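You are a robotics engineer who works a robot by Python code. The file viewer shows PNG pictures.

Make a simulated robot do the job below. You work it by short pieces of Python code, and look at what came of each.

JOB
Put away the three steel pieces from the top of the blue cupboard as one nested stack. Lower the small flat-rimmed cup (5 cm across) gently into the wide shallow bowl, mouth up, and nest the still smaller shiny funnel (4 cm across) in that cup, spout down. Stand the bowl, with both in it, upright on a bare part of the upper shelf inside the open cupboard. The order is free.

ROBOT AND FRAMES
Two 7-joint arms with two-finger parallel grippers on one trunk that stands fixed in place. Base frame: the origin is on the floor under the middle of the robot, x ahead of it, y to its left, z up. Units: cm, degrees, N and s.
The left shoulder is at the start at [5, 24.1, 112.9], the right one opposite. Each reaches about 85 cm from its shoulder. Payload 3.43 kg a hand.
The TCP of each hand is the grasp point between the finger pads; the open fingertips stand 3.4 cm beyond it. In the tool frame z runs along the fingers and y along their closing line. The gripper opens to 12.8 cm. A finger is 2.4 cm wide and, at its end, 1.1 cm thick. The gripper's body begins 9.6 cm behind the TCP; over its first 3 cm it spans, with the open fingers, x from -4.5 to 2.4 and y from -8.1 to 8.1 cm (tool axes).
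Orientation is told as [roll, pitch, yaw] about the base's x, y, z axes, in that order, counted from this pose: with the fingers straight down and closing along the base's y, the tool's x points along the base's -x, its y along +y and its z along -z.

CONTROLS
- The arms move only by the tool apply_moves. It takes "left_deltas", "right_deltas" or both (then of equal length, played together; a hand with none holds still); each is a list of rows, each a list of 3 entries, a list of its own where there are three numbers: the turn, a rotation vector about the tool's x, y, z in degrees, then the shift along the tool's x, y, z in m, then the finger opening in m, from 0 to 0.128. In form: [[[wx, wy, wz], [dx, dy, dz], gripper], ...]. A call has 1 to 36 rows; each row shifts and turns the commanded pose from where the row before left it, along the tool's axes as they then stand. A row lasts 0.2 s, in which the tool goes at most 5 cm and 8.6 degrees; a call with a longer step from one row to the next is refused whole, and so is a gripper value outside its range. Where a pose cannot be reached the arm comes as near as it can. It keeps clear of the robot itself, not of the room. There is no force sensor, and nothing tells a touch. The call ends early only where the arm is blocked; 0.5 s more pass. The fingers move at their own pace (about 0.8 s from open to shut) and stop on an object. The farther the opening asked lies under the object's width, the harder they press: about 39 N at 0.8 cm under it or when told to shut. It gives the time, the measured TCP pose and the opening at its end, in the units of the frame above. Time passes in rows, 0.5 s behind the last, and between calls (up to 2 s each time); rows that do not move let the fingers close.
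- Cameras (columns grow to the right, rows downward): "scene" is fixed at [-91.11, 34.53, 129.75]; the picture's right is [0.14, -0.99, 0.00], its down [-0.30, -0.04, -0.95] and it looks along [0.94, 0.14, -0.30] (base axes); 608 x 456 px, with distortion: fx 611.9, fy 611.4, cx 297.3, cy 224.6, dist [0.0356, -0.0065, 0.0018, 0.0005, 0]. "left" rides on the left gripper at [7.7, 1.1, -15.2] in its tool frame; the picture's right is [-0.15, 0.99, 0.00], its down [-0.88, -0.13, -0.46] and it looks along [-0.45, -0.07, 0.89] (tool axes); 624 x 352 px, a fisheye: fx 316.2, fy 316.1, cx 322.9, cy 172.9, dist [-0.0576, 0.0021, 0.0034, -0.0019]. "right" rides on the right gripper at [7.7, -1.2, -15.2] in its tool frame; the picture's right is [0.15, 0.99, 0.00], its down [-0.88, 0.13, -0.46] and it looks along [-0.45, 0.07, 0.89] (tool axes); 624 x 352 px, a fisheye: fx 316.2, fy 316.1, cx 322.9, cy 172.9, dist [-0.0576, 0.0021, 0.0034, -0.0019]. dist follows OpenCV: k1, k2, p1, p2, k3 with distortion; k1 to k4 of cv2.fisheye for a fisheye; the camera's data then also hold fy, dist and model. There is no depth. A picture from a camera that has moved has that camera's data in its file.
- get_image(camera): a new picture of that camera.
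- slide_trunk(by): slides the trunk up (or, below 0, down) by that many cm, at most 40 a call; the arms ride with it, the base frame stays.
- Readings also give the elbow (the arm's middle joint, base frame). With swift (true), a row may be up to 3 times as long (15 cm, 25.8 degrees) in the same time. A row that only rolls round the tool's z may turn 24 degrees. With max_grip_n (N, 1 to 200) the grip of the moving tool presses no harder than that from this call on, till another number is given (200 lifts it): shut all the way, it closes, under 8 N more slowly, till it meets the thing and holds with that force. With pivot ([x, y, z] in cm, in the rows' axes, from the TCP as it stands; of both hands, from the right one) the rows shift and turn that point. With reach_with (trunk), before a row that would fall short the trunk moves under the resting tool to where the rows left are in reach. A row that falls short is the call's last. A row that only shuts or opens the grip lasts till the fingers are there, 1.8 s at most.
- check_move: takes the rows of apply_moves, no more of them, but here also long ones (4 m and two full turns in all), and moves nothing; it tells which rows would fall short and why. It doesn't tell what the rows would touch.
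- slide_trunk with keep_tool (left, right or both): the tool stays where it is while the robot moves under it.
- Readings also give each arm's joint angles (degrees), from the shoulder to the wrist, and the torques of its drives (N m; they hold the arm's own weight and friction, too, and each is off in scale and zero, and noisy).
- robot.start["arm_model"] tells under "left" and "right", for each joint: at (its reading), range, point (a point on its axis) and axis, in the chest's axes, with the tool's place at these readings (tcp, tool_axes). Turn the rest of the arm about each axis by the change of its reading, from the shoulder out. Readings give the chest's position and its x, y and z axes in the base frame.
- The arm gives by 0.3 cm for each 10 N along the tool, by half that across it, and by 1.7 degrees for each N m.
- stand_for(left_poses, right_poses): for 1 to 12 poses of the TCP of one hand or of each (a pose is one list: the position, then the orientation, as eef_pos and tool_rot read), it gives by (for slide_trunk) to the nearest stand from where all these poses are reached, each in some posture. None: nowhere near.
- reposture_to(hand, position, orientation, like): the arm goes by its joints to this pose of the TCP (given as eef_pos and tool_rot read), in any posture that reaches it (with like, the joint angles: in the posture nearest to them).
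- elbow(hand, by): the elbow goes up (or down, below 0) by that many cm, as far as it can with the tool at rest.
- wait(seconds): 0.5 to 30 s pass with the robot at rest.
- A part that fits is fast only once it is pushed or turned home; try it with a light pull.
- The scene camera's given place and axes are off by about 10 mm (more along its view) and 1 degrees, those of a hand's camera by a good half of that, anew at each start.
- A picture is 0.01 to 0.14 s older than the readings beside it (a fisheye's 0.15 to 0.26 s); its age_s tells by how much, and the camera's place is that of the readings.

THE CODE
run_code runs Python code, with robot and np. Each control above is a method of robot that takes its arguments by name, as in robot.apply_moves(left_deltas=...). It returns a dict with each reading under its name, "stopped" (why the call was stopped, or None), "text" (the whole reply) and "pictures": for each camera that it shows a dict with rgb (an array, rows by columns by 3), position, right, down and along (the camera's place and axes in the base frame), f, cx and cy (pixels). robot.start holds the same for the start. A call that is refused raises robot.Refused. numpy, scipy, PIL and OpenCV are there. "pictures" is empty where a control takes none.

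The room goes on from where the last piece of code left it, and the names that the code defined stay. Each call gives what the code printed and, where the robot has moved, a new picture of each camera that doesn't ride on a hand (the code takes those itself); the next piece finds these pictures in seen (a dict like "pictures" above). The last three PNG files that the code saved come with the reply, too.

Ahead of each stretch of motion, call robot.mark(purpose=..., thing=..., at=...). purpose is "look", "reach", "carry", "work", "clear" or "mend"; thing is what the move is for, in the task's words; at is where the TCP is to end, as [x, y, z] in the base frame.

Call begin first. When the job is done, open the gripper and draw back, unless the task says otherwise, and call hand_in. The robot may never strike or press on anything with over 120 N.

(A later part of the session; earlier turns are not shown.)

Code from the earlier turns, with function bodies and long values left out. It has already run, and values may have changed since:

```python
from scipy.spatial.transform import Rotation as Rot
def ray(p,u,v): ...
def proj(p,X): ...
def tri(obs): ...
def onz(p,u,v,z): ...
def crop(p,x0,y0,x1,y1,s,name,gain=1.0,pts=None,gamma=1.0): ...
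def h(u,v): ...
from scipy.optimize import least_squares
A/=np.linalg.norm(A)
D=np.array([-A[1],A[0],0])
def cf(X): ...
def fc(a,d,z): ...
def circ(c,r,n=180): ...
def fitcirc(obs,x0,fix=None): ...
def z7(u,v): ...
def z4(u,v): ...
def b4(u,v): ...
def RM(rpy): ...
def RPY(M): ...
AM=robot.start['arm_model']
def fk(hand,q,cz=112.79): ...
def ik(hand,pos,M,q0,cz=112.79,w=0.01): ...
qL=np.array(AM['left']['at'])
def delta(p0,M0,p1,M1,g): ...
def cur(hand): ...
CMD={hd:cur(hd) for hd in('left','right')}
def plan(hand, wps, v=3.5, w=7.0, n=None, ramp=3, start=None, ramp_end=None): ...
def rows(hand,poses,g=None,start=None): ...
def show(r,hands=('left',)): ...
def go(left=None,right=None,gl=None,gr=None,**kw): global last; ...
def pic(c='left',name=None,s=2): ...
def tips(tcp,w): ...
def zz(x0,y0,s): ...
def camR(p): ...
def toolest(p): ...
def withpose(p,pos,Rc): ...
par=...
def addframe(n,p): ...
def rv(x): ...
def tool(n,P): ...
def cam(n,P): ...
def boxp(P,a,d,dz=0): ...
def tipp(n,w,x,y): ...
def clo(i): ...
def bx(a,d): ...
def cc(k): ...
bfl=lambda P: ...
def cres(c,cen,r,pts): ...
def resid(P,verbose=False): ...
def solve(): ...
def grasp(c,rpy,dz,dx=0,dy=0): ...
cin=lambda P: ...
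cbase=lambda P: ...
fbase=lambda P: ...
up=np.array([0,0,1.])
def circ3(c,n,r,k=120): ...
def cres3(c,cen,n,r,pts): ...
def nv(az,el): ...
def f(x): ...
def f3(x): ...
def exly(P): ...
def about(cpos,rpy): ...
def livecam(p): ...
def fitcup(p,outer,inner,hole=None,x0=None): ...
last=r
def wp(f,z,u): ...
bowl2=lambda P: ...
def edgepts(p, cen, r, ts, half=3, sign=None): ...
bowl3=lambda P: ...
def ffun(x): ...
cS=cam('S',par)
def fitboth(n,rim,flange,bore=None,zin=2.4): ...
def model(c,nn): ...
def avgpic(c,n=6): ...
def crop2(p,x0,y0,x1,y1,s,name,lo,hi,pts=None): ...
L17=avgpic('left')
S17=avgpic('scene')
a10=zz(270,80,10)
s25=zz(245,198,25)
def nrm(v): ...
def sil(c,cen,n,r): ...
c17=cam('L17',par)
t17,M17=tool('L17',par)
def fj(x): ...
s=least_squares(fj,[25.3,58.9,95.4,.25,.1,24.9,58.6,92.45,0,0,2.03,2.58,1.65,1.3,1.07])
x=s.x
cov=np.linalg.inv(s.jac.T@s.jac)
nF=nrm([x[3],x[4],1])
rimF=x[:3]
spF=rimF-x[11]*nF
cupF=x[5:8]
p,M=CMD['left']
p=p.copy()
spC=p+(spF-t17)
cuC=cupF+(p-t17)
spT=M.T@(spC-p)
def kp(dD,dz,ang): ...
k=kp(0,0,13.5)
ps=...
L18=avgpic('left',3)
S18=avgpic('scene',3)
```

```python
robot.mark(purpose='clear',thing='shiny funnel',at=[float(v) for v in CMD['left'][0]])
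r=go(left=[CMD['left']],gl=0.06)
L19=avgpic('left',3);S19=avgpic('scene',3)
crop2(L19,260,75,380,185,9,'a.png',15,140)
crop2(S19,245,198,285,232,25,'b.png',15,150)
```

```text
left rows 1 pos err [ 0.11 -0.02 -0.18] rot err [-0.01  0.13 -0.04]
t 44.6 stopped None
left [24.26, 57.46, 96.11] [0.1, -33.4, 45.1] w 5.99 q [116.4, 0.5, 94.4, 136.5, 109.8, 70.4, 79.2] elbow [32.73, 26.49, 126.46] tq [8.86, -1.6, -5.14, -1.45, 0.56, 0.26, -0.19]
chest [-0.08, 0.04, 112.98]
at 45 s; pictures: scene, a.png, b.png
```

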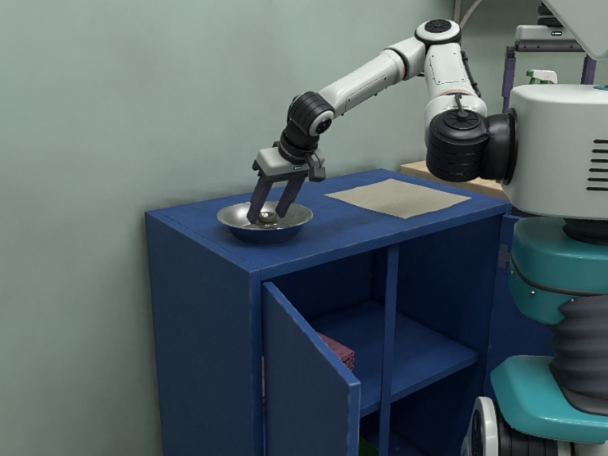

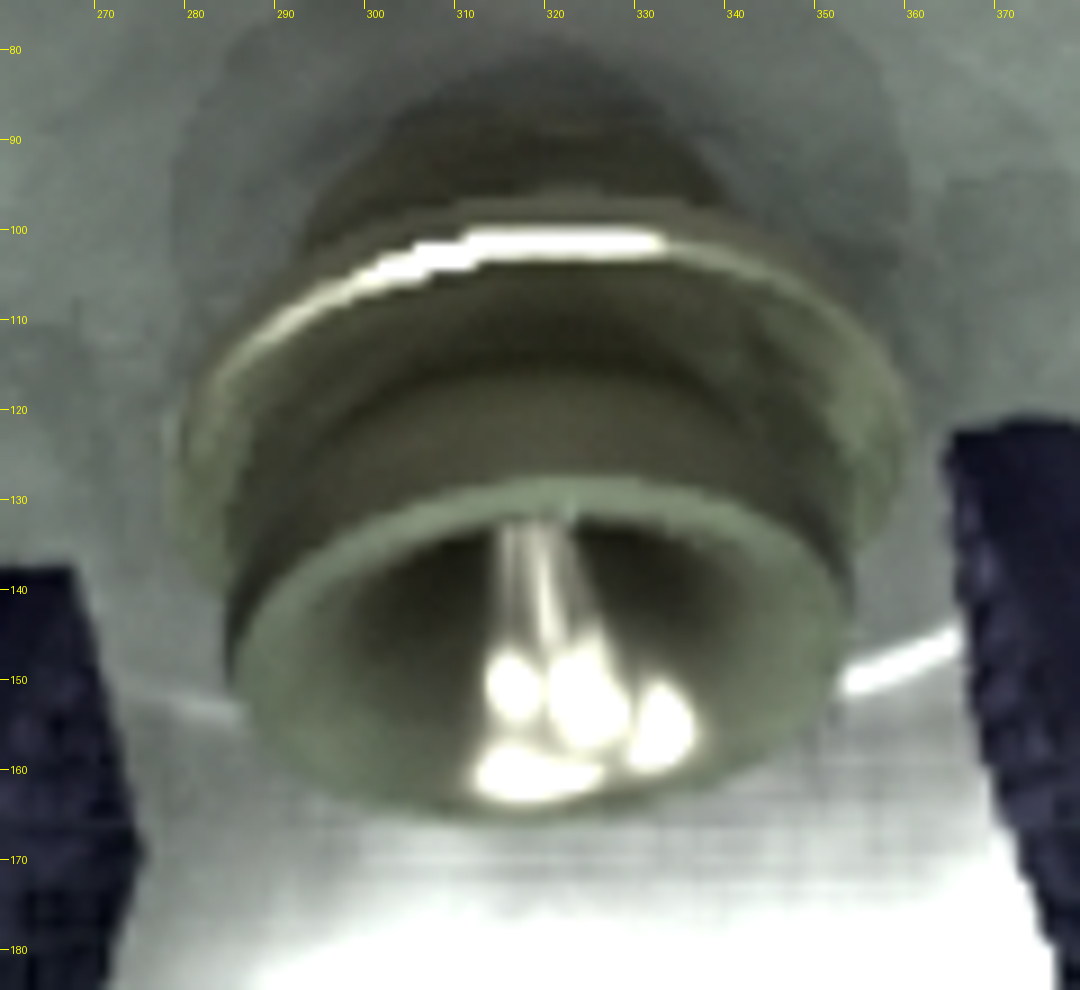

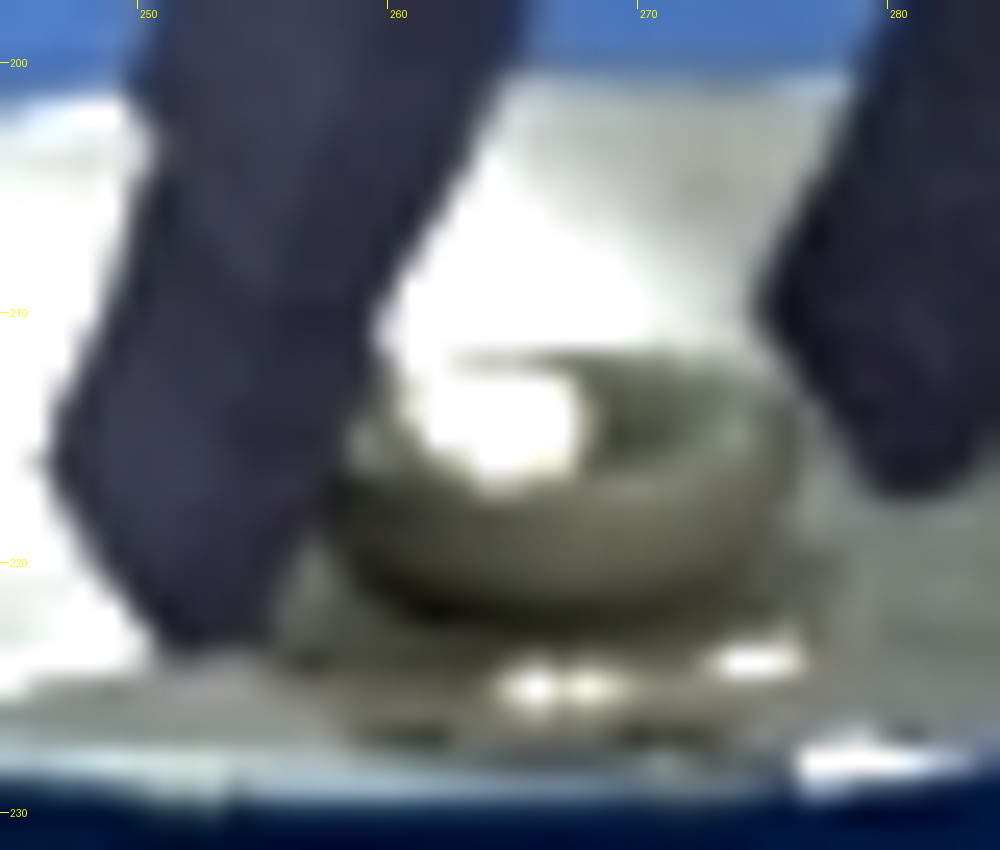

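```python
b=par['box'];O=np.array([b[0],b[1],0]);A=np.array([np.cos(np.radians(b[2])),np.sin(np.radians(b[2])),0]);D=np.array([-A[1],A[0],0])
cS=cam('S',par);cR=cam('R',par);cL=cam('L',par)
def ond(p,u,v,d):
    o,r_=ray(p,u,v);return o+r_*(d-(o-O)@D)/(r_@D)
X,e=tri([(cS,*b4(997,614)),(cR,*z4(85,535))]);print('shelf fr',cf(X),e);zs=X[2]
for n,uv in [('shelf br',b4(565,397)),('shelf edge',b4(645,780)),('shelf edge',b4(521,838)),('shelf right side',b4(800,514))]: print(n,cf(onz(cS,*uv,zs)))
for n,uv in [('shelf fl',z4(830,35)),('edge',z4(300,372)),('edge',z4(600,185))]: print(n,cf(onz(cR,*uv,zs)))
for n,uv in [('post l',b4(633,183)),('post r',b4(675,176)),('post l',b4(604,800)),('post r',b4(643,800)),('top underside',b4(900,112)),('right inner',b4(1085,80))]: print(n,cf(ond(cS,*uv,0)))
for n,uv in [('post',z4(710,362)),('post',z4(752,330)),('post foot',z4(347,203)),('post foot',z4(370,189))]: print(n,cf(ond(cR,*uv,0)))
X,e=tri([(cR,*h(287,158)),(cL,*h(138,464))]);print('rdoor tip',X,cf(X),e)
X,e=tri([(cR,*h(498,84)),(cL,*h(346,257))]);print('rdoor tip bottom',X,cf(X),e)
print('rdoor hinge',cf(onz(cR,*h(636,384),87.7)),'ldoor tip',onz(cS,*b4(520,735),87.7),cf(onz(cS,*b4(520,735),87.7)),cf(onz(cS,*b4(165,328),87.7)))
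X,e=tri([(cS,*b4(497,607)),(cR,*z4(575,447))]);print('towel',cf(X),e)
bc3=np.r_[par['bowl3'],par['box'][5]]
prof=[(6.5,0),(7.2,1),(7.8,2),(8.5,3),(9.73,4.31)]
pts=np.vstack([circ(bc3+z*up,r_,36) for r_,z in prof])
crop2(S19,210,195,325,250,11,'a.png',0,110)
crop2(S19,210,195,325,250,11,'b.png',0,110,pts=proj(cS,pts))
crop(S19,420,0,608,456,2,'c.png',1.2)
```

```text
shelf fr [72.5   3.05 47.88] [0.07, 0.07]
shelf br [72.39 44.3  47.88]
shelf edge [40.08  2.96 47.88]
shelf edge [30.37  3.01 47.88]
shelf right side [72.57 20.08 47.88]
shelf fl [ 2.96  2.71 47.88]
edge [53.6   2.34 47.88]
edge [27.69  3.07 47.88]
post l [33.54 -0.   87.46]
post r [36.59  0.   87.19]
post l [33.74  0.   50.67]
post r [36.87  0.   49.43]
top underside [54.35  0.   87.25]
right inner [71.33  0.   85.97]
post [40.21  0.   87.67]
post [37.75  0.   87.46]
post foot [40.26  0.   17.83]
post foot [37.78  0.   18.33]
rdoor tip [ 38.15 -23.39  86.71] [ 80.94 -33.53  86.71] [0.02, 0.02]
rdoor tip bottom [ 37.53 -23.     5.42] [ 80.22 -33.69   5.42] [0.06, 0.06]
rdoor hinge [70.57 -0.76 87.7 ] ldoor tip [-23.86  36.96  87.7 ] [ -5.59 -34.68  87.7 ] [ 3.3  -1.73 87.7 ]
towel [40.41 16.38 52.83] [0.16, 0.16]
at 45 s; pictures: a.png, b.png, c.png
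```

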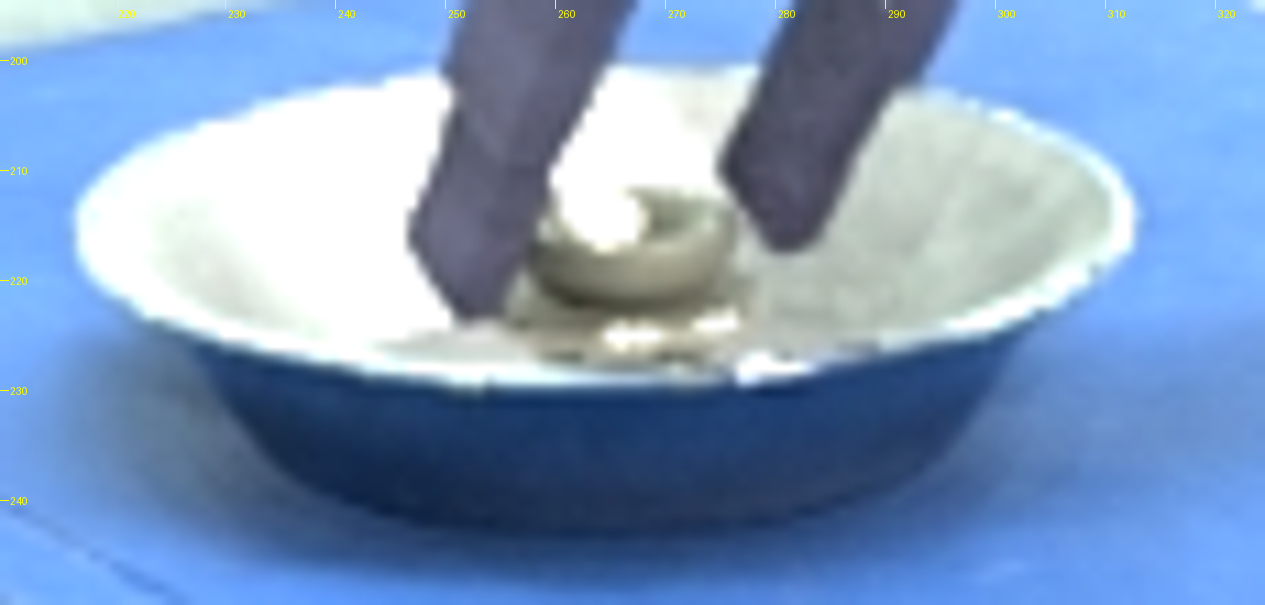

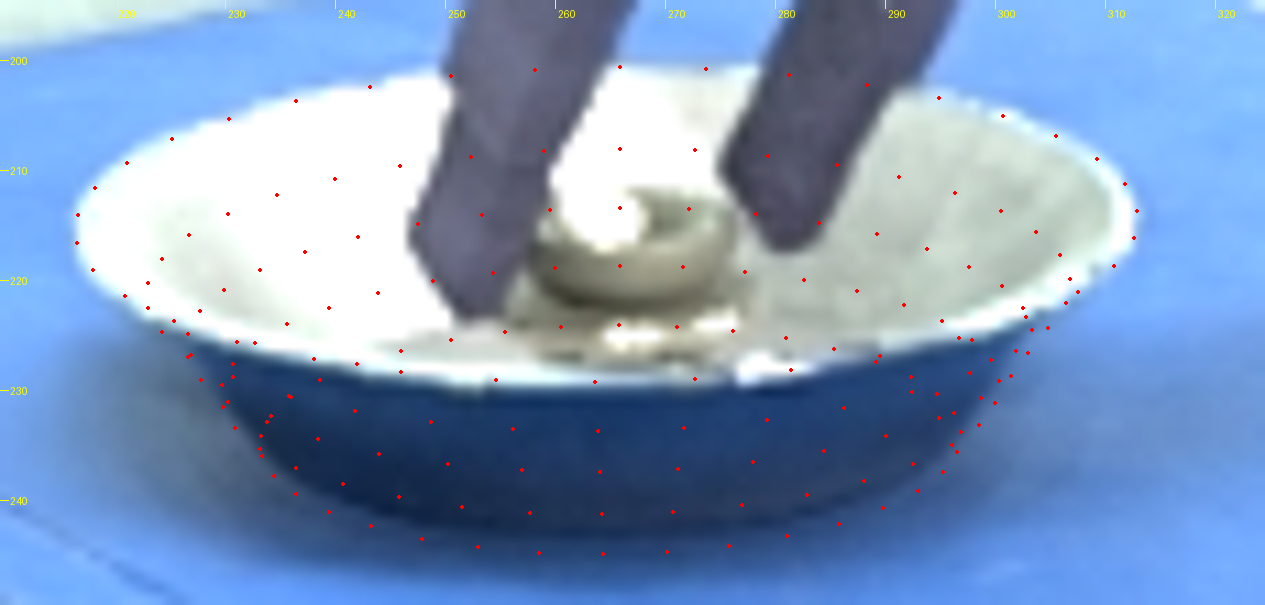

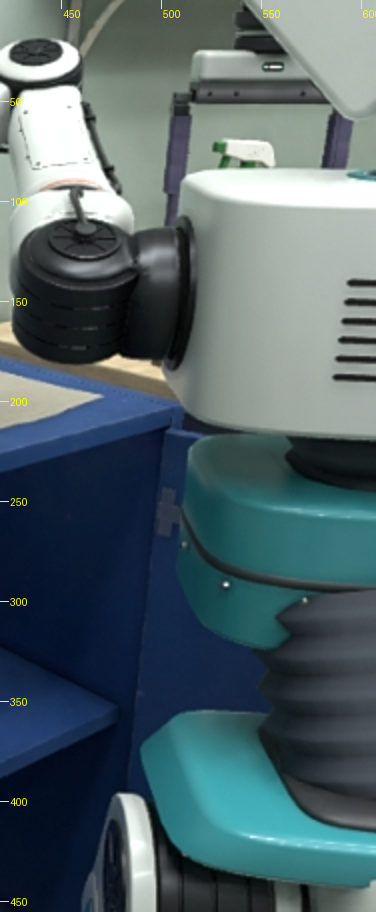

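```python
def jac(hand,q,cz):
    p,Rm,pts,axs=fk(hand,q,cz)
    return p,Rm,np.vstack([np.cross(axs,p-pts).T,axs.T])
def track(hand,q,poses,cz=112.79,W=None,avoid=True):
    q=np.array(q,float);rg=np.array(AM[hand]['range']);out=[];W=np.ones(7) if W is None else W
    for k,(pt,Mt) in enumerate(poses):
        c=cz[k] if np.ndim(cz) else cz
        for it in range(8):
            p,Rm,J=jac(hand,q,c);e=np.r_[pt-p,Rot.from_matrix(Mt@Rm.T).as_rotvec()*20];J=J*np.array([1,1,1,20,20,20])[:,None]
            if np.linalg.norm(e)<0.01:break
            Wi=1/W.copy()
            for rep in range(3):
                dq=np.degrees(Wi*(J.T@np.linalg.solve((J*Wi)@J.T+1e-2*np.eye(6),e)))
                bad=((q+dq<rg[:,0]+2)&(dq<0))|((q+dq>rg[:,1]-2)&(dq>0))
                if not (bad&(Wi>1e-5)).any():break
                Wi[bad]=1e-6
            q=q+dq*min(1,10/np.abs(dq).max())
        out.append((q.copy(),np.linalg.norm(e)))
    return out
tests=[(qL,([13.78,50.57,120.51],[0,0,0]),([28.5,69,109],[0,-25,45]),[118.9,14.3,76.9,92.5,84.4,83.6,113.4]),
([118.9,14.3,76.9,92.5,84.4,83.6,113.4],([28.5,69,109],[0,-25,45]),([38.11,79.88,98.11],[0,-25,45.3]),[105.6,33.4,91.1,56.3,91.8,71.6,132.8]),
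([99.7,37.8,95.8,47.7,93.2,67.7,136.9],([39.7,81.4,93.8],[0,-25,45.3]),([25,57.9,96.9],[0,-25,45.3]),[111.3,-0.2,89.5,128.3,98.3,74.8,92.8]),
([111.3,-0.2,89.5,128.3,98.3,74.8,92.8],([25,57.9,96.9],[0,-25,45.3]),([32.77,66.86,97.45],[0,-45,70]),[100.0,-6.5,94.8,118.1,119.2,51.3,123.9]),
([110.0,4.4,93.1,115.2,84.2,75.2,130.2],([25.3,58.4,94.3],[-5.4,-9.2,70.3]),([55,63.5,99.1],[0,-20,45.2]),[102.2,10.6,92.6,53.2,84.0,74.6,160.6]),
([97.6,13.6,95.0,48.8,86.3,70.7,162.1],([56,64.6,94.7],[0,-20,45.2]),([24.25,58.1,100.1],[0,-20,45.2]),[117.4,0.3,85.7,122.5,84.4,74.9,99.3])]
for q0,a,b_,q1 in tests:
    ps=plan('left',[b_],start=(np.array(a[0]),RM(a[1])),v=2)
    print(track('left',q0,ps)[-1][0]-q1)
for n,uv in [('knee L',h(432,140)),('knee R',h(300,180)),('wheel',h(480,45))]:
    print(n,[onz(cL,*uv,z) for z in(10,30,40)])
print('teal low corner',tri([(cS,490,373),(cL,*h(295,90))]))
print([onz(cL,*h(222,230),z) for z in(85,95)])
```

```text
[-5.42  1.12 -4.31  0.62  5.4   5.67 -0.59]
[-0.07 -0.11  0.04  0.17  0.15 -0.04 -0.11]
[ 1.48 -0.11  0.4   0.04 -0.89 -1.21 -0.13]
[ 1.68  0.19  1.31 -0.29 -0.4  -1.86 -0.8 ]
[ 0.66 -0.07  1.05  0.23 -1.16 -0.77 -0.06]
[-1.01 -0.13 -0.71  0.25  0.71  1.05 -0.2 ]
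knee L [array([15.65,  7.25, 10.  ]), array([14.18, 14.37, 30.  ]), array([13.45, 17.93, 40.  ])]
knee R [array([ 16.04, -26.97,  10.  ]), array([ 14.51, -14.4 ,  30.  ]), array([13.74, -8.11, 40.  ])]
wheel [array([-1.6, 21.2, 10. ]), array([-0.32, 26.1 , 30.  ]), array([ 0.32, 28.55, 40.  ])]
teal low corner (array([ 1.23, 16.39, 75.86]), [0.0, 0.0])
[array([12.5,  8.9, 85. ]), array([11.3 , 17.43, 95.  ])]
at 45 s; pictures: none, as the robot has not moved
```

```python
ZT=89.85;ZS=47.9
def cfv(X): X=np.atleast_2d(X)-O;return np.stack([X@A,X@D,X[:,2]],1)
BOX={'top':([0,0,87.3],[75,45,ZT]),'sideL':([0,0,0],[2.5,45,ZT]),'sideR':([72.5,0,0],[75,45,ZT]),'shelf':([0,3,45.4],[75,45,ZS]),'post':([36,1.3,0],[39.3,3.5,ZT]),'towel':([5,15,ZS],[40.6,42,54]),'wall':([-100,46.3,0],[200,60,300])}
def dbox(X,lo,hi):
    q=np.maximum(np.array(lo)-X,X-np.array(hi));return np.linalg.norm(np.maximum(q,0),axis=1)+np.minimum(q.max(1),0)
def ddoor(X,p0,p1):
    p0,p1=np.array(p0),np.array(p1);u=(p1-p0)/np.linalg.norm(p1-p0);v=np.array([-u[1],u[0]]);Y=np.stack([(X[:,:2]-p0)@u,(X[:,:2]-p0)@v,X[:,2]],1)
    return dbox(Y,[0,-1.3,4],[np.linalg.norm(p1-p0),1.3,87.5])
def seg(a,b,n): return np.linspace(a,b,n)
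def spheres(hand,q,cz,w=1.):
    p,M,pts,axs=fk(hand,q,cz)
    T=lambda L_:p+np.array(L_)@M.T
    return {'upper':(seg(pts[2],pts[3],6),5.0),'elbow':(pts[3:4],6.0),'fore':(seg(pts[3],pts[5],8)[1:],4.3),'wrist':(pts[5:6],5.2),'link':(T([[0,0,-19],[0,0,-16]]),4.3),
     'body':(T([[x,y,z] for x in(-4.5,2.4) for y in(-8.1,-4,0,4,8.1) for z in(-9.6,-15)]),0.),'cam':(T([[8.3,1.1,-16.7]]),2.8),
     'fing':(T([[x,y*(w/2+(1.1 if z>0 else 2)),z] for x in(-1.2,1.2) for y in(-1,1) for z in(3.4,0,-5)]),0.)}
def clear(sp,cz,skip=()):
    out={}
    for n,(X,r_) in sp.items():
        Y=cfv(X)
        ds={k:dbox(Y,*b_).min() for k,b_ in BOX.items()}
        ds['doorR']=ddoor(Y,[71.7,-1],[81,-33.6]).min();ds['doorL']=ddoor(Y,[3,-1],[-6.7,-34.7]).min()
        if n not in('upper',):
            ds['chest']=dbox(X,[-12,-17,cz-13],[13,17,cz+9]).min();ds['torso']=dbox(X,[-15,-17,0],[15,17,cz-13]).min();ds['head']=dbox(X,[-12,-12,cz+12],[16,12,cz+45]).min()
        for k,v_ in ds.items():
            if (n,k) not in skip: out[(n,k)]=v_-r_
    return out
TAU=42.5;GR_,GZ=9.41,4.33
def bpose(c,hd,tau=None):
    tau=TAU if tau is None else tau
    e=-np.array([np.cos(np.radians(hd)),np.sin(np.radians(hd)),0]);return (np.array(c)+GR_*e+GZ*up,RM([tau,0,hd-90]))
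def bowlpts(p,M):
    z=M[:,2];e=-nrm([z[0],z[1],0]);c=p-GR_*e-GZ*up
    return np.vstack([circ(c+4.3*up,9.8,24),circ(c,6.5,16)])
def sim(q0,poses,cz,bowl=True,step=4,verbose=True):
    tr=track('left',q0,poses,cz);worst={}
    for k,((q,e),(p,M)) in enumerate(zip(tr,poses)):
        c=cz[k] if np.ndim(cz) else cz
        sp=spheres('left',q,c)
        if bowl: sp['bowl']=(bowlpts(p,M),0.)
        cl=clear(sp,c,skip=[('bowl','shelf'),('fing','shelf'),('fing','top')]+([('bowl','top')] if p[2]>ZT+GZ-0.5 else []))
        for kk,v_ in cl.items():
            if v_<worst.get(kk,(99,))[0]:worst[kk]=(round(v_,1),k)
        if verbose and(k%step==0 or k==len(poses)-1):
            m=min(cl,key=cl.get);print(k,np.round(q),'err %.1f'%e,'elb',np.round(cfv(sp['elbow'][0])[0]),'W',np.round(sp['wrist'][0][0]),m,'%.1f'%cl[m])
    print(sorted([(float(v_[0]),v_[1],kk) for kk,v_ in worst.items()])[:6])
    return tr
q0=np.array(last['left_joint angles']);bc3=np.r_[par['bowl3'],ZT];print(cf(bc3))
for h0 in(110,135):
    gpz=bpose(bc3,h0);zt=gpz[1][:,2]
    ps=plan('left',[(CMD['left'][0]+np.array([0,-1,4.5]),[5,-28,45]),(gpz[0]-7*zt+1.5*up,[35,-5,h0-90]),(gpz[0]-4*zt,gpz[1]),gpz])
    tr=sim(q0,ps,112.9,False)
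    wps=[bpose(bc3+3*up+1*A,h0),bpose(fc(32,8,ZT+4),h0-5),bpose(fc(48,-8,ZT+3.5),105),bpose(fc(52,-13,ZT-3),98),bpose(fc(54,-11,ZT-12),90),bpose(fc(56,0,66),68),bpose(fc(57,12,53),50),bpose(fc(57,15,ZS),48)]
    ps=plan('left',wps,start=gpz,v=2.5)
    tr=sim(tr[-1][0],ps,112.9)
```

```text
[13.3  15.01 89.85]
0 [117.  -1.  93. 136. 107.  70.  81.] err 0.0 elb [ 42.  -3. 127.] W [ 15.  48. 117.] ('fing', 'sideL') 10.4
4 [115. -18.  87. 132.  82.  67. 100.] err 2.0 elb [ 49.  -9. 126.] W [ 22.  45. 122.] ('elbow', 'head') 10.9
8 [110. -33.  89. 132.  76.  65.  98.] err 6.5 elb [ 53. -16. 122.] W [ 28.  39. 122.] ('elbow', 'head') 8.9
12 [ 93. -38.  95. 126.  70.  50. 120.] err 1.2 elb [ 54. -18. 114.] W [ 34.  36. 112.] ('body', 'top') 6.3
[(6.3, 12, ('body', 'top')), (7.8, 12, ('body', 'post')), (8.9, 8, ('elbow', 'head')), (10.3, 8, ('fore', 'head')), (10.4, 0, ('fing', 'sideL')), (11.6, 8, ('elbow', 'chest'))]
0 [111. -38. 114. 128.  54.  35. 133.] err 0.0 elb [ 53. -19. 121.] W [ 33.  35. 112.] ('bowl', 'sideL') 4.4
4 [135. -38. 138. 124.  17.  37. 169.] err 0.0 elb [ 50. -23. 130.] W [ 36.  29. 115.] ('elbow', 'head') 1.8
8 [140. -43. 146. 116.  20.  52. 171.] err 2.7 elb [ 50. -26. 130.] W [ 41.  23. 117.] ('elbow', 'head') -0.7
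12 [143. -54. 150. 108.  27.  69. 174.] err 4.0 elb [ 50. -32. 127.] W [ 43.  14. 117.] ('elbow', 'head') -4.1
16 [146. -66. 153.  97.  34.  84. 180.] err 3.9 elb [ 50. -37. 123.] W [ 43.   3. 117.] ('elbow', 'chest') -4.7
20 [147. -77. 154.  85.  41.  96. 189.] err 3.3 elb [ 49. -40. 119.] W [ 41.  -7. 115.] ('elbow', 'chest') -8.1
24 [137. -85. 155.  81.  45.  87. 196.] err 2.3 elb [ 48. -42. 114.] W [ 37. -12. 106.] ('elbow', 'chest') -10.2
28 [121. -86. 155.  84.  38.  63. 200.] err 1.7 elb [ 48. -43. 113.] W [ 34. -11.  97.] ('elbow', 'chest') -10.3
32 [ 47. -78.  86.  81.  36.  46. 194.] err 0.0 elb [ 50. -40. 107.] W [35. -6. 88.] ('elbow', 'chest') -7.7
36 [ 42. -66.  88.  78.  34.  27. 188.] err 0.0 elb [ 50. -36. 102.] W [36.  1. 81.] ('elbow', 'chest') -4.2
40 [ 35. -49.  83.  63.  35.  20. 187.] err 0.0 elb [ 49. -30.  95.] W [38.  7. 73.] ('elbow', 'torso') -3.1
43 [ 30. -39.  72.  51.  42.  24. 187.] err 0.0 elb [ 46. -27.  91.] W [39.  9. 70.] ('elbow', 'torso') -2.9
[(-10.9, 27, ('elbow', 'chest')), (-6.0, 14, ('elbow', 'head')), (-5.4, 27, ('fore', 'chest')), (-4.9, 37, ('elbow', 'torso')), (-2.2, 35, ('fore', 'torso')), (-0.8, 15, ('fore', 'head'))]
0 [117.  -1.  93. 136. 107.  70.  81.] err 0.0 elb [ 42.  -3. 127.] W [ 15.  48. 117.] ('fing', 'sideL') 10.4
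4 [112. -17.  88. 125.  78.  66. 117.] err 1.8 elb [ 49.  -9. 125.] W [ 26.  46. 123.] ('elbow', 'head') 11.6
8 [107. -27.  93. 107.  53.  70. 142.] err 4.6 elb [ 52. -13. 121.] W [ 39.  41. 122.] ('elbow', 'head') 10.7
12 [ 83. -26.  84. 103.  59.  73. 153.] err 0.0 elb [ 52. -12. 109.] W [ 43.  41. 112.] ('body', 'top') 5.9
[(5.9, 12, ('body', 'top')), (10.4, 0, ('fing', 'sideL')), (10.5, 7, ('elbow', 'head')), (10.9, 12, ('body', 'post')), (11.8, 12, ('link', 'top')), (13.3, 8, ('elbow', 'chest'))]
0 [ 83. -26.  83. 103.  58.  74. 153.] err 0.0 elb [ 52. -12. 110.] W [ 43.  41. 112.] ('bowl', 'sideL') 4.4
4 [ 64. -25.  51.  99.  70. 100. 149.] err 0.0 elb [ 51. -13. 102.] W [ 46.  35. 115.] ('body', 'top') 9.6
8 [ 56. -28.  34.  95.  74. 115. 154.] err 1.0 elb [ 51. -16.  99.] W [ 49.  26. 115.] ('bowl', 'post') 5.1
12 [ 48. -37.  19.  96.  74. 123. 158.] err 1.1 elb [ 51. -22.  98.] W [ 48.  15. 115.] ('elbow', 'torso') 4.1
16 [ 37. -44.  -0.  96.  75. 130. 160.] err 1.0 elb [ 50. -28.  96.] W [ 44.   3. 115.] ('elbow', 'torso') -1.0
20 [ 27. -49. -18.  90.  80. 135. 167.] err 1.0 elb [ 48. -33.  96.] W [ 38.  -8. 114.] ('elbow', 'torso') -5.3
24 [ 14. -49. -29.  87.  90. 133. 173.] err 2.8 elb [ 45. -36.  94.] W [ 35. -12. 109.] ('elbow', 'torso') -9.6
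28 [  2. -49. -23.  82.  94. 112. 180.] err 2.2 elb [ 43. -38.  93.] W [ 35. -12.  99.] ('elbow', 'torso') -12.7
32 [ -2. -43. -15.  81.  95.  91. 178.] err 0.0 elb [ 40. -38.  91.] W [35. -8. 90.] ('elbow', 'torso') -14.7
36 [ -1. -33.  -9.  79. 106.  75. 171.] err 0.0 elb [ 37. -34.  87.] W [35. -1. 83.] ('elbow', 'torso') -14.4
40 [  4. -22.  -4.  69. 115.  60. 169.] err 0.0 elb [ 35. -29.  84.] W [37.  6. 75.] ('elbow', 'torso') -10.6
44 [ 11. -22.  11.  54. 107.  46. 170.] err 0.6 elb [ 37. -26.  85.] W [39. 10. 70.] ('elbow', 'torso') -8.4
[(-14.8, 33, ('elbow', 'torso')), (-9.0, 33, ('fore', 'torso')), (-1.8, 21, ('elbow', 'chest')), (-0.6, 23, ('fore', 'chest')), (2.6, 25, ('bowl', 'top')), (3.6, 28, ('body', 'doorR'))]
at 45 s; pictures: none, as the robot has not moved
```

```python
m=AM['left'];PTS=np.array(m['point']);AXS=np.array([nrm(a) for a in m['axis']]);AT=np.array(m['at']);RG=np.array(m['range'])
S0=PTS[1];W0=PTS[5];TC0=np.array(m['tcp']);TM0=np.array(m['tool_axes']).T;WT=TM0.T@(W0-TC0)
def rotm(a,th):
    K=np.array([[0,-a[2],a[1]],[a[2],0,-a[0]],[-a[1],a[0],0]]);return np.eye(3)+np.sin(th)*K+(1-np.cos(th))*K@K
def sub1(w,u,v):
    u=u-w*(w@u);v=v-w*(w@v);return np.arctan2(w@np.cross(u,v),u@v)
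def sub2(w1,w2,u,v):
    c=w1@w2;al=(c*(w2@u)-w1@v)/(c*c-1);be=(c*(w1@v)-w2@u)/(c*c-1);x=np.cross(w1,w2);g=(u@u-al*al-be*be-2*al*be*c)/(x@x)
    if g<0:return []
    return [(sub1(w1,z,v),sub1(w2,u,z)) for z in(al*w1+be*w2+s*np.sqrt(g)*x for s in(1,-1))]
_j4=np.linspace(15,150,200);_d4=np.array([np.linalg.norm(PTS[3]+rotm(AXS[3],np.radians(j-AT[3]))@(W0-PTS[3])-S0) for j in _j4])
print('reach',np.interp([20,30,40,140,144],_j4,_d4))
def wrap(q): return (q+180)%360-180
def aik(p,M,j3,cz):
    W=p+M@WT-[0,0,cz];d=np.linalg.norm(W-S0)
    if d>_d4[3] or d<_d4[-1]:return []
    j4=np.interp(-d,-_d4,_j4);R4=rotm(AXS[3],np.radians(j4-AT[3]));R3=rotm(AXS[2],np.radians(j3-AT[2]))
    u=R3@(PTS[3]+R4@(W0-PTS[3])-S0);v=(W-S0)*np.linalg.norm(u)/d;out=[]
    for t1,t2 in sub2(AXS[0],AXS[1],u,v):
        Ra=rotm(AXS[0],t1)@rotm(AXS[1],t2)@R3@R4;Rw=Ra.T@M@TM0.T
        for t5,t6 in sub2(AXS[4],AXS[5],AXS[6],Rw@AXS[6]):
            R7=(rotm(AXS[4],t5)@rotm(AXS[5],t6)).T@Rw;t7=sub1(AXS[6],AXS[5],R7@AXS[5])
            q=wrap(AT+np.degrees([t1,t2,0,0,t5,t6,t7]));q[2]=j3;q[3]=j4;out.append(q)
    return out
def margin(q): return np.minimum(q-RG[:,0],RG[:,1]-q).min()
def bpose(c,hd,side=1,tau=None):
    tau=TAU if tau is None else tau
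    e=-np.array([np.cos(np.radians(hd)),np.sin(np.radians(hd)),0]);return (np.array(c)+GR_*e+GZ*up,RM([side*tau,0,hd-90*side]))
def feas(p,M,cz,bowl=True,mm=3,mc=1.5):
    res=[]
    for j3 in range(-140,141,10):
        for q in aik(p,M,j3,cz):
            if margin(q)<mm or q[5]<0:continue
            sp=spheres('left',q,cz)
            if bowl: sp['bowl']=(bowlpts(p,M),0.)
            cl=clear(sp,cz,skip=[('bowl','shelf'),('fing','shelf'),('fing','top'),('bowl','top'),('bowl','sideR')])
            if min(cl.values())>mc:res.append((j3,margin(q),min(cl.values()),q))
    return res
def summ(res):
    if not res:return '-'
    b_=max(res,key=lambda r_:min(r_[1]/3,r_[2]))
    return 'j3 %s best %s m%.0f c%.1f'%([r_[0] for r_ in res if True][::max(1,len(res)//6)]+[res[-1][0]],np.round(b_[3]).astype(int),b_[1],b_[2])
for cz in(112.9,122.5):
  for side in(1,-1):
    for hd in(-60,-30,0,30,60,90,120,150):
        print('grasp',cz,side,hd,summ(feas(*bpose(bc3,hd,side),cz,False)))
```

```text
reach [60.77 59.96 58.69 24.65 22.68]
grasp 112.9 1 -60 j3 [-90, -80, -80] best [ 44 108 -80  50 -21  98 -35] m17 c2.6
grasp 112.9 1 -30 j3 [-90, -90, 90, 90, 90] best [119 135 -90  86 -70  99  18] m12 c2.6
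grasp 112.9 1 0 j3 [-100, 80, 80] best [164  38  80 117  72  70 -64] m6 c3.3
grasp 112.9 1 30 -
grasp 112.9 1 60 -
grasp 112.9 1 90 -
grasp 112.9 1 120 j3 [0, 10, 20, 40, 140, 140] best [ -29  123   10  118  -89   97 -111] m18 c6.0
grasp 112.9 1 150 j3 [0, 10, 20, 30, 50, 60, 70, 80, 120, 130, 140, 140] best [ -43  132   10   87  -68   96 -111] m15 c6.0
grasp 112.9 -1 -60 j3 [-90, -80, -80] best [ 44 108 -80  50 -21  98 145] m17 c2.6
grasp 112.9 -1 -30 j3 [-90, -90, 90, 90, 90] best [ 119  135  -90   86  -70   99 -162] m10 c2.6
grasp 112.9 -1 0 j3 [-100, 80, 80] best [164  38  80 117  72  70 116] m6 c3.3
grasp 112.9 -1 30 -
grasp 112.9 -1 60 -
grasp 112.9 -1 90 -
grasp 112.9 -1 120 j3 [0, 10, 20, 40, 140, 140] best [-29 123  10 118 -89  97  69] m18 c5.9
grasp 112.9 -1 150 j3 [0, 20, 50, 70, 90, 110, 130, 140] best [118  -4 130  87   7  66  21] m17 c5.9
grasp 122.5 1 -60 j3 [-120, -110, -100, -90, -80, -70, -60, 120, 120, 120] best [-23 102 -60  44  18  92 -58] m23 c2.6
grasp 122.5 1 -30 j3 [-110, -110, -100, -100, -90, -80, 80, 100, 110, 110] best [-41 118 -80  82  67  84 -72] m25 c2.6
grasp 122.5 1 0 j3 [-110, -100, -90, -80, 80, 90, 90, 100, 110, 110] best [  -2  127 -100  114   75   55  -74] m20 c3.3
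grasp 122.5 1 30 j3 [-110, -100, -90, -80, -70, 70, 100, 110, 110] best [  32  137 -110  140  129   31 -118] m4 c7.2
grasp 122.5 1 60 -
grasp 122.5 1 90 j3 [-140, -110, -80, -50, -20, 10, 30] best [ 111   91 -140  141 -138  107 -126] m3 c6.0
grasp 122.5 1 120 j3 [-140, -130, -120, -110, 0, 10, 20, 30, 140, 140] best [ -48  129   10  115  -93   82 -103] m18 c6.0
grasp 122.5 1 150 j3 [-140, -130, -120, -110, 0, 10, 20, 120, 130, 140, 140] best [ 103   -3  130   83   17   60 -159] m13 c5.9
grasp 122.5 -1 -60 j3 [-120, -110, -100, -90, -80, -70, -60, 120, 120, 120] best [-23 102 -60  44  18  92 122] m23 c2.6
grasp 122.5 -1 -30 j3 [-110, -100, -90, -80, 100, 110, 110] best [-41 118 -80  82  67  85 108] m25 c2.6
grasp 122.5 -1 0 j3 [-110, -100, -90, -80, 80, 90, 90, 100, 110, 110] best [  -2  127 -100  114   75   55  106] m20 c3.3
grasp 122.5 -1 30 j3 [-110, -100, -90, -80, -70, 70, 100, 110, 110] best [  32  137 -110  140  129   31   62] m4 c7.2
grasp 122.5 -1 60 -
grasp 122.5 -1 90 j3 [-140, -110, -80, -50, -20, 10, 30] best [ 111   91 -140  141 -138  107   54] m3 c5.9
grasp 122.5 -1 120 j3 [-140, -130, -120, -110, 0, 10, 20, 30, 140, 140] best [-48 129  10 114 -93  82  77] m18 c5.9
grasp 122.5 -1 150 j3 [-140, -120, 0, 20, 60, 80, 100, 120, 140, 140] best [103  -3 130  83  17  60  21] m17 c5.9
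at 45 s; pictures: none, as the robot has not moved
```

```python
for cz in(112.9,122.5):
  for side in(1,-1):
    for ac,hd in((60,-65),(60,-55),(60,-45),(60,45),(60,60),(55,75),(50,90),(45,105),(40,120)):
        print('edge',cz,side,ac,hd,summ(feas(*bpose(fc(ac,-11.5,ZT+1.5),hd,side),cz,mc=0.5)))
for cz in(100,108,113,118):
  for side in(1,-1):
    for hd in(10,25,40,55):
        print('shelf',cz,side,hd,summ(feas(*bpose(fc(58,15,ZS),hd,side),cz)))
```

```text
edge 112.9 1 60 -65 -
edge 112.9 1 60 -55 -
edge 112.9 1 60 -45 -
edge 112.9 1 60 45 j3 [-110, -100, -100] best [ 110  -14 -100  109  -87  111 -106] m4 c2.8
edge 112.9 1 60 60 -
edge 112.9 1 55 75 j3 [-110, -110] best [ 118  -17 -110   93  -66  105  -96] m6 c6.4
edge 112.9 1 50 90 j3 [-120, -110, -110] best [ 115  -11 -110   94  -62  108  -85] m7 c7.0
edge 112.9 1 45 105 j3 [-130, -120, -110, -110] best [ 123   -7 -120   98  -49   99  -81] m16 c3.6
edge 112.9 1 40 120 j3 [-140, -130, -120, -110, -110] best [ 139  -11 -140  103  -29   84  -90] m7 c1.3
edge 112.9 -1 60 -65 -
edge 112.9 -1 60 -55 -
edge 112.9 -1 60 -45 -
edge 112.9 -1 60 45 j3 [-110, -100, -100] best [ 110  -14 -100  109  -87  111   74] m4 c2.8
edge 112.9 -1 60 60 -
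edge 112.9 -1 55 75 j3 [-110, -110] best [ 118  -17 -110   93  -66  105   84] m6 c9.1
edge 112.9 -1 50 90 j3 [-120, -110, -110] best [ 115  -11 -110   94  -62  108   95] m7 c7.0
edge 112.9 -1 45 105 j3 [-130, -120, -110, -110] best [ 123   -7 -120   98  -49   99   99] m16 c3.6
edge 112.9 -1 40 120 j3 [-140, -130, -120, -110, -110] best [ 139  -11 -140  103  -29   84   90] m7 c1.3
edge 122.5 1 60 -65 j3 [-140, -110, -80, -50, -20, 10, 30, 30] best [ 114   75 -140  138 -103   25   86] m6 c7.4
edge 122.5 1 60 -55 -
edge 122.5 1 60 -45 -
edge 122.5 1 60 45 j3 [-110, -110] best [  95  -16 -110  107 -101  110 -102] m5 c1.2
edge 122.5 1 60 60 j3 [-110, -110] best [  94  -19 -110   91  -94  110 -101] m4 c4.0
edge 122.5 1 55 75 j3 [-110, -110] best [  94  -16 -110   90  -86  111  -90] m4 c4.4
edge 122.5 1 50 90 j3 [-120, -110, -110] best [ 105  -16 -120   92  -68   99  -83] m7 c5.8
edge 122.5 1 45 105 j3 [-130, -120, -110, -110] best [ 103   -6 -120   95  -64   99  -73] m16 c3.6
edge 122.5 1 40 120 j3 [-140, -130, -120, -110, -110] best [ 120  -10 -140  101  -42   78  -79] m7 c1.3
edge 122.5 -1 60 -65 j3 [-140, -110, -80, -50, -20, 10, 30, 30] best [ 114   75 -140  138 -103   25  -94] m6 c6.6
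edge 122.5 -1 60 -55 -
edge 122.5 -1 60 -45 -
edge 122.5 -1 60 45 j3 [-110, -110] best [  95  -16 -110  107 -101  110   77] m5 c1.8
edge 122.5 -1 60 60 j3 [-110, -110] best [  94  -19 -110   91  -94  110   79] m4 c6.6
edge 122.5 -1 55 75 j3 [-110, -110] best [  94  -16 -110   90  -86  111   90] m4 c9.1
edge 122.5 -1 50 90 j3 [-120, -110, -110] best [ 105  -16 -120   92  -68   99   97] m7 c7.0
edge 122.5 -1 45 105 j3 [-130, -120, -110, -110] best [ 103   -6 -120   95  -64   99  107] m16 c3.6
edge 122.5 -1 40 120 j3 [-140, -130, -120, -110, -110] best [ 120  -10 -140  101  -42   78  101] m7 c1.3
shelf 100 1 10 -
shelf 100 1 25 j3 [-30, -20, -20] best [  1  16 -30 100 158  71 152] m6 c1.8
shelf 100 1 40 -
shelf 100 1 55 -
shelf 100 -1 10 -
shelf 100 -1 25 j3 [-30, -20, -20] best [  1  16 -30 100 158  71 -28] m6 c4.6
shelf 100 -1 40 j3 [-40, -40] best [ 12  12 -40  90 155  84 -10] m9 c4.3
shelf 100 -1 55 -
shelf 108 1 10 -
shelf 108 1 25 j3 [-40, -30, -30] best [  1  12 -30  83 151  57 159] m13 c1.8
shelf 108 1 40 -
shelf 108 1 55 j3 [-50, -50] best [  26    2  -50   55  159   80 -164] m5 c2.1
shelf 108 -1 10 -
shelf 108 -1 25 j3 [-50, -40, -30, -30] best [  1  12 -30  83 151  57 -21] m13 c3.6
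shelf 108 -1 40 j3 [-50, -40, -40] best [ 12   8 -40  72 150  71  -2] m14 c3.0
shelf 108 -1 55 -
shelf 113 1 10 -
shelf 113 1 25 j3 [-30, -30] best [  4   9 -30  70 146  48 166] m6 c1.8
shelf 113 1 40 j3 [-60, -60] best [  22   11  -60   58  161   67 -165] m3 c5.5
shelf 113 1 55 j3 [-140, -130, -120, -110, -100, -100] best [  51   -5 -130   34 -133   63 -133] m17 c4.2
shelf 113 -1 10 j3 [-60, -50, -40, -30, -20, -10, -10] best [  0  19 -30  75 158  36 -29] m6 c2.9
shelf 113 -1 25 j3 [-60, -50, -40, -30, -30] best [  7  14 -40  70 150  52  -7] m14 c4.8
shelf 113 -1 40 j3 [-60, -50, -40, -40] best [ 18   8 -50  58 153  64  10] m11 c3.9
shelf 113 -1 55 -
shelf 118 1 10 -
shelf 118 1 25 j3 [-70, -60, -60] best [  22   16  -70   52  158   49 -162] m6 c1.8
shelf 118 1 40 j3 [-140, -130, -120, -120] best [  45    0 -130   35 -151   53 -132] m13 c4.9
shelf 118 1 55 -
shelf 118 -1 10 j3 [-70, -60, -50, -40, -30, -20, -10, -10] best [ 14  24 -60  59 151  35   5] m13 c3.0
shelf 118 -1 25 j3 [-70, -60, -50, -40, -30, -30] best [ 14  12 -50  52 147  45   7] m17 c5.2
shelf 118 -1 40 j3 [-140, -130, -120, -120] best [  45    0 -130   35 -151   53   48] m13 c4.6
shelf 118 -1 55 -
at 45 s; pictures: none, as the robot has not moved
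```

```python
def track(hand,q,poses,cz=112.79,W=None):
    q=np.array(q,float);rg=np.array(AM[hand]['range']);out=[]
    for k,(pt,Mt) in enumerate(poses):
        c=cz[k] if np.ndim(cz) else cz
        for it in range(15):
            p,Rm,J=jac(hand,q,c);e=np.r_[pt-p,Rot.from_matrix(Mt@Rm.T).as_rotvec()*20];J=J*np.array([1,1,1,20,20,20])[:,None]
            if np.linalg.norm(e)<0.01:break
            Wi=np.ones(7)
            for rep in range(4):
                dq=np.degrees(Wi*(J.T@np.linalg.solve((J*Wi)@J.T+1e-1*np.eye(6),e)))
                bad=((q<=rg[:,0]+1.01)&(dq<0))|((q>=rg[:,1]-1.01)&(dq>0))
                if not bad.any():break
                Wi[bad]=0
            q=np.clip(q+dq*min(1,6/np.abs(dq).max()),rg[:,0]+1,rg[:,1]-1)
        out.append((q.copy(),np.linalg.norm(e)))
    return out
for hd in(110,120,130,140,150):
    print(hd,[(r_[0],np.round(r_[3]).astype(int).tolist()) for r_ in feas(*bpose(bc3,hd,-1),122.8,False) if r_[0]<-90 and r_[3][1]<90])
sd=-1
def carry(h0,j3,verbose=True,drop=9):
    gpz=bpose(bc3,h0,sd);qg=[q for q in aik(*gpz,j3,122.8) if q[5]>0 and q[1]<90 and margin(q)>0][0]
    w1=[bpose(bc3+2.5*up+1*A-0.5*D,h0,sd),bpose(fc(28,6,ZT+3),h0-8,sd),bpose(fc(42,-7,ZT+3),110,sd),bpose(fc(47,-12.5,ZT+1.5),100,sd),bpose(fc(48,-13,ZT-2),98,sd)]
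    ps=plan('left',w1,start=gpz,v=2.5);tr=sim(qg,ps,122.8,verbose=verbose,step=3)
    st=(w1[-1][0]-drop*up,w1[-1][1])
    w2=[bpose(fc(52,-10,73),88,sd),bpose(fc(56,-1,63),68,sd),bpose(fc(57,11,52.5),51,sd),bpose(fc(57,14.5,ZS+1.5),48,sd),bpose(fc(57,14.5,ZS),48,sd)]
    ps=plan('left',w2,start=st,v=2.5);tr=sim(tr[-1][0],ps,122.8-drop,verbose=verbose,step=3)
carry(130,-125)
```

```text
110 [(-140, [113, 75, -140, 124, -116, 104, 70]), (-130, [105, 77, -130, 124, -117, 107, 69]), (-120, [96, 78, -120, 124, -119, 109, 68]), (-110, [87, 79, -110, 124, -120, 111, 67])]
120 [(-140, [113, 70, -140, 114, -107, 102, 74]), (-130, [105, 73, -130, 114, -109, 106, 73]), (-120, [97, 74, -120, 114, -112, 109, 71]), (-110, [88, 75, -110, 114, -114, 111, 70])]
130 [(-140, [113, 66, -140, 104, -99, 101, 76]), (-130, [105, 69, -130, 104, -102, 105, 75]), (-120, [97, 71, -120, 104, -105, 108, 74]), (-110, [89, 72, -110, 104, -108, 111, 73])]
140 [(-140, [111, 63, -140, 94, -92, 100, 76]), (-130, [104, 66, -130, 94, -96, 104, 76]), (-120, [97, 68, -120, 94, -99, 108, 75]), (-110, [90, 69, -110, 94, -102, 111, 75])]
150 [(-140, [109, 61, -140, 83, -86, 100, 76]), (-130, [103, 63, -130, 83, -90, 104, 76]), (-120, [96, 65, -120, 83, -94, 108, 76]), (-110, [89, 67, -110, 83, -98, 111, 76])]
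0 [ 102.   70. -125.  105. -104.  107.   74.] err 0.0 elb [ 12.   5. 124.] W [ 41.  39. 112.] ('bowl', 'sideL') 4.5
3 [ 103.   65. -122.  108.  -98.  111.   80.] err 0.0 elb [ 15.   6. 125.] W [ 42.  35. 114.] ('bowl', 'sideL') 8.7
6 [ 101.   54. -119.  110.  -92.  111.   89.] err 0.0 elb [ 20.   7. 125.] W [ 42.  27. 115.] ('fing', 'post') 6.5
9 [  98.   43. -116.  110.  -86.  111.   98.] err 0.0 elb [ 27.   7. 125.] W [ 42.  19. 115.] ('bowl', 'post') 3.2
12 [  96.   30. -113.  108.  -81.  111.  105.] err 0.0 elb [ 33.   6. 125.] W [ 41.  11. 115.] ('bowl', 'post') 3.1
15 [  94.   17. -110.  104.  -77.  112.  109.] err 0.0 elb [ 40.   3. 124.] W [ 39.   3. 115.] ('bowl', 'post') 3.0
18 [  92.    4. -107.   97.  -76.  113.  110.] err 0.0 elb [ 46.  -1. 123.] W [ 36.  -4. 114.] ('bowl', 'torso') 4.8
21 [  88.   -8. -109.   90.  -79.  112.  108.] err 0.0 elb [ 50.  -6. 121.] W [ 33. -10. 111.] ('bowl', 'torso') 4.4
23 [  86.   -9. -111.   88.  -81.  110.  107.] err 0.0 elb [ 50.  -7. 120.] W [ 33. -11. 110.] ('bowl', 'top') 3.9
[(3.0, 10, ('bowl', 'post')), (3.7, 9, ('fing', 'post')), (3.9, 23, ('bowl', 'top')), (4.2, 20, ('bowl', 'torso')), (4.5, 0, ('bowl', 'sideL')), (6.4, 0, ('body', 'top'))]
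0 [  86.  -10. -111.   88.  -82.  110.  106.] err 0.0 elb [ 50.  -7. 111.] W [ 33. -11. 100.] ('bowl', 'torso') 4.9
3 [  82.  -13. -118.   80.  -90.  106.   95.] err 0.0 elb [ 51.  -9. 109.] W [ 33. -12.  95.] ('cam', 'doorR') 0.8
6 [  78.  -14. -126.   76. -100.   98.   83.] err 0.0 elb [ 51.  -9. 106.] W [ 34. -10.  89.] ('cam', 'doorR') -0.3
9 [  74.  -11. -134.   74. -110.   88.   75.] err 0.0 elb [ 49.  -9. 104.] W [34. -5. 84.] ('cam', 'doorR') 0.2
12 [  71.   -8. -141.   70. -118.   78.   70.] err 0.0 elb [ 48.  -7. 102.] W [35. -0. 79.] ('cam', 'doorR') 1.3
15 [  66.   -4. -146.   63. -126.   68.   65.] err 0.0 elb [ 46.  -6. 100.] W [37.  5. 74.] ('cam', 'doorR') 2.3
18 [  58.   -2. -146.   50. -130.   60.   59.] err 0.0 elb [44. -7. 96.] W [38.  9. 70.] ('cam', 'doorR') 2.5
19 [  57.   -3. -146.   48. -130.   59.   58.] err 0.0 elb [44. -8. 96.] W [38.  9. 70.] ('cam', 'doorR') 2.5
[(-0.4, 5, ('cam', 'doorR')), (3.2, 17, ('fore', 'top')), (3.5, 18, ('elbow', 'top')), (4.3, 6, ('wrist', 'doorR')), (4.4, 10, ('bowl', 'doorR')), (4.5, 18, ('upper', 'top'))]
at 45 s; pictures: none, as the robot has not moved
```

```python
def segd(X,a,b):
    t=np.clip((X-a)@(b-a)/((b-a)@(b-a)),0,1);return np.linalg.norm(X-a-t*(b-a))
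def selfc(q,cz):
    p,M,pts,axs=fk('left',q,cz);c=p+M@np.array([8.3,1.1,-16.7])
    bd=[p+M@np.array([x,y,z]) for x in(-4.5,2.4) for y in(-8.1,8.1) for z in(-9.6,-15)]
    return segd(c,pts[3],pts[5])-2.8-3.8,min(segd(b_,pts[3],pts[5]) for b_ in bd)-3.8,min(np.linalg.norm(c-pts[1])-2.8,*[np.linalg.norm(b_-pts[1]) for b_ in bd])-7
def ikel(pose,q0,cz): return track('left',q0,[pose]*8,cz)[-1]
def route2(h0,qinit,side=1,drop=8,hf=28,af=59,verbose=True):
    gpz=bpose(bc3,h0,side);qg,e=ikel(gpz,qinit,122.8);print('grasp q',qg,e)
    B=lambda a,d,z,h_:bpose(fc(a,d,z),h_,side)
    w1=[B(15,15,ZT+2,h0-2),B(33,13,ZT+2.5,-15),B(51,3,ZT+2.5,-43),B(59.5,-9,ZT+1.8,-61),B(60,-12,ZT-0.5,-62),B(60,-12.3,ZT-5,-55)]
    ps=plan('left',w1,start=gpz,v=2.5);tr=sim(qg,ps,122.8,verbose=verbose,step=3);print('j4max',max(q[3] for q,e in tr),'self',np.min([selfc(q,122.8) for q,e in tr],0))
    w2=[B(60,-12.3,79,-42),B(60,-11,71,-28)]
    ps=plan('left',w2,start=w1[-1],v=2.5);tr=sim(tr[-1][0],ps,122.8,verbose=verbose,step=3);print('self',np.min([selfc(q,122.8) for q,e in tr],0))
    st=(w2[-1][0]-drop*up,w2[-1][1])
    w3=[B(60,-3,58,-8),B(60,7,53,14),B(af,14.5,ZS+1.5,hf),B(af,14.5,ZS,hf)]
    ps=plan('left',w3,start=st,v=2.5);tr=sim(tr[-1][0],ps,122.8-drop,verbose=verbose,step=3);print('self',np.min([selfc(q,122.8-drop) for q,e in tr],0))
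route2(15,[-15,15,90,125,70,-100,60])
```

```text
grasp q [  41.3     2.32  112.24  135.43    4.21 -114.    171.  ] 5.939385617265646
0 [  42.    2.  112.  136.    3. -114.  171.] err 6.1 elb [36. -7. 99.] W [  5.  47. 109.] ('bowl', 'sideL') 4.6
3 [  44.   -6.  104.  142.    1. -114.  171.] err 7.0 elb [ 40.  -9. 100.] W [  9.  45. 111.] ('body', 'top') 6.1
6 [  41.  -16.   95.  143.    4. -114.  171.] err 7.4 elb [ 43. -14. 100.] W [ 13.  43. 111.] ('elbow', 'torso') 3.6
9 [  32.  -22.   84.  143.   10. -114.  171.] err 7.8 elb [ 42. -19.  98.] W [ 15.  41. 111.] ('elbow', 'torso') -0.1
12 [  22.  -22.   72.  136.   22. -114.  171.] err 8.3 elb [ 39. -22.  96.] W [ 19.  42. 108.] ('elbow', 'torso') -4.5
15 [  11.  -22.   58.  135.   32. -114.  171.] err 9.1 elb [ 36. -26.  94.] W [ 21.  39. 107.] ('elbow', 'torso') -8.9
18 [   2.  -22.   45.  135.   37. -114.  171.] err 9.4 elb [ 33. -29.  94.] W [ 23.  36. 107.] ('elbow', 'torso') -9.2
21 [  -4.  -22.   33.  134.   38. -114.  171.] err 9.2 elb [ 31. -31.  94.] W [ 25.  33. 106.] ('elbow', 'torso') -9.5
24 [  -7.  -22.   35.  129.   39. -114.  171.] err 8.4 elb [ 30. -32.  94.] W [ 24.  33. 102.] ('elbow', 'torso') -9.4
25 [ -15.  -22.   32.  130.   43. -104.  171.] err 8.4 elb [ 27. -35.  94.] W [ 22.  32. 100.] ('elbow', 'torso') -9.5
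[(-9.5, 25, ('elbow', 'torso')), (-5.2, 25, ('fore', 'torso')), (0.4, 22, ('body', 'top')), (0.8, 15, ('fing', 'post')), (1.6, 22, ('body', 'post')), (2.5, 11, ('bowl', 'post'))]
j4max 143.0 self [ 4.25  5.36 19.88]
0 [-20. -22.  30. 131.  46. -98. 171.] err 8.5 elb [ 26. -37.  95.] W [21. 31. 99.] ('elbow', 'torso') -9.6
3 [-42. -22.  16. 127.  54. -63. 171.] err 7.8 elb [ 19. -44. 100.] W [14. 26. 93.] ('elbow', 'torso') -8.1
6 [-45. -22.  10. 116.  59. -42. 171.] err 6.6 elb [ 18. -45. 101.] W [11. 21. 88.] ('fore', 'torso') -7.3
8 [-44. -22.   9. 112.  60. -38. 171.] err 6.3 elb [ 19. -45. 101.] W [11. 20. 86.] ('fore', 'torso') -7.4
[(-9.9, 2, ('elbow', 'torso')), (-7.4, 8, ('fore', 'torso')), (-2.5, 8, ('link', 'torso')), (-1.8, 8, ('wrist', 'torso')), (-0.9, 8, ('body', 'torso')), (2.5, 0, ('bowl', 'top'))]
self [ 4.25  6.84 22.19]
0 [-44. -22.   9. 111.  60. -36. 171.] err 6.3 elb [ 19. -45.  93.] W [11. 20. 78.] ('fore', 'torso') -7.5
3 [-37. -22.   6.  99.  69. -16. 171.] err 6.2 elb [ 21. -43.  91.] W [14. 17. 74.] ('elbow', 'torso') -10.2
6 [-19.  -0. -17.  96. 150.  40. 126.] err 0.0 elb [ 18. -30.  85.] W [24. 15. 77.] ('fore', 'torso') -3.0
9 [ -8. -10.  -7.  79. 137.  39. 139.] err 0.0 elb [ 26. -29.  84.] W [30. 14. 74.] ('fore', 'torso') -4.6
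12 [  2. -12.  -1.  62. 126.  36. 153.] err 0.0 elb [ 30. -26.  85.] W [34. 14. 70.] ('elbow', 'torso') -5.1
13 [  3. -11.  -1.  61. 124.  35. 155.] err 0.0 elb [ 31. -25.  85.] W [34. 14. 70.] ('elbow', 'torso') -5.1
[(-10.3, 5, ('elbow', 'torso')), (-8.4, 5, ('fore', 'torso')), (-5.4, 3, ('wrist', 'torso')), (-3.2, 1, ('link', 'torso')), (-1.8, 1, ('body', 'torso')), (0.8, 4, ('bowl', 'doorR'))]
self [ 4.25  8.25 32.2 ]
at 45 s; pictures: none, as the robot has not moved
```

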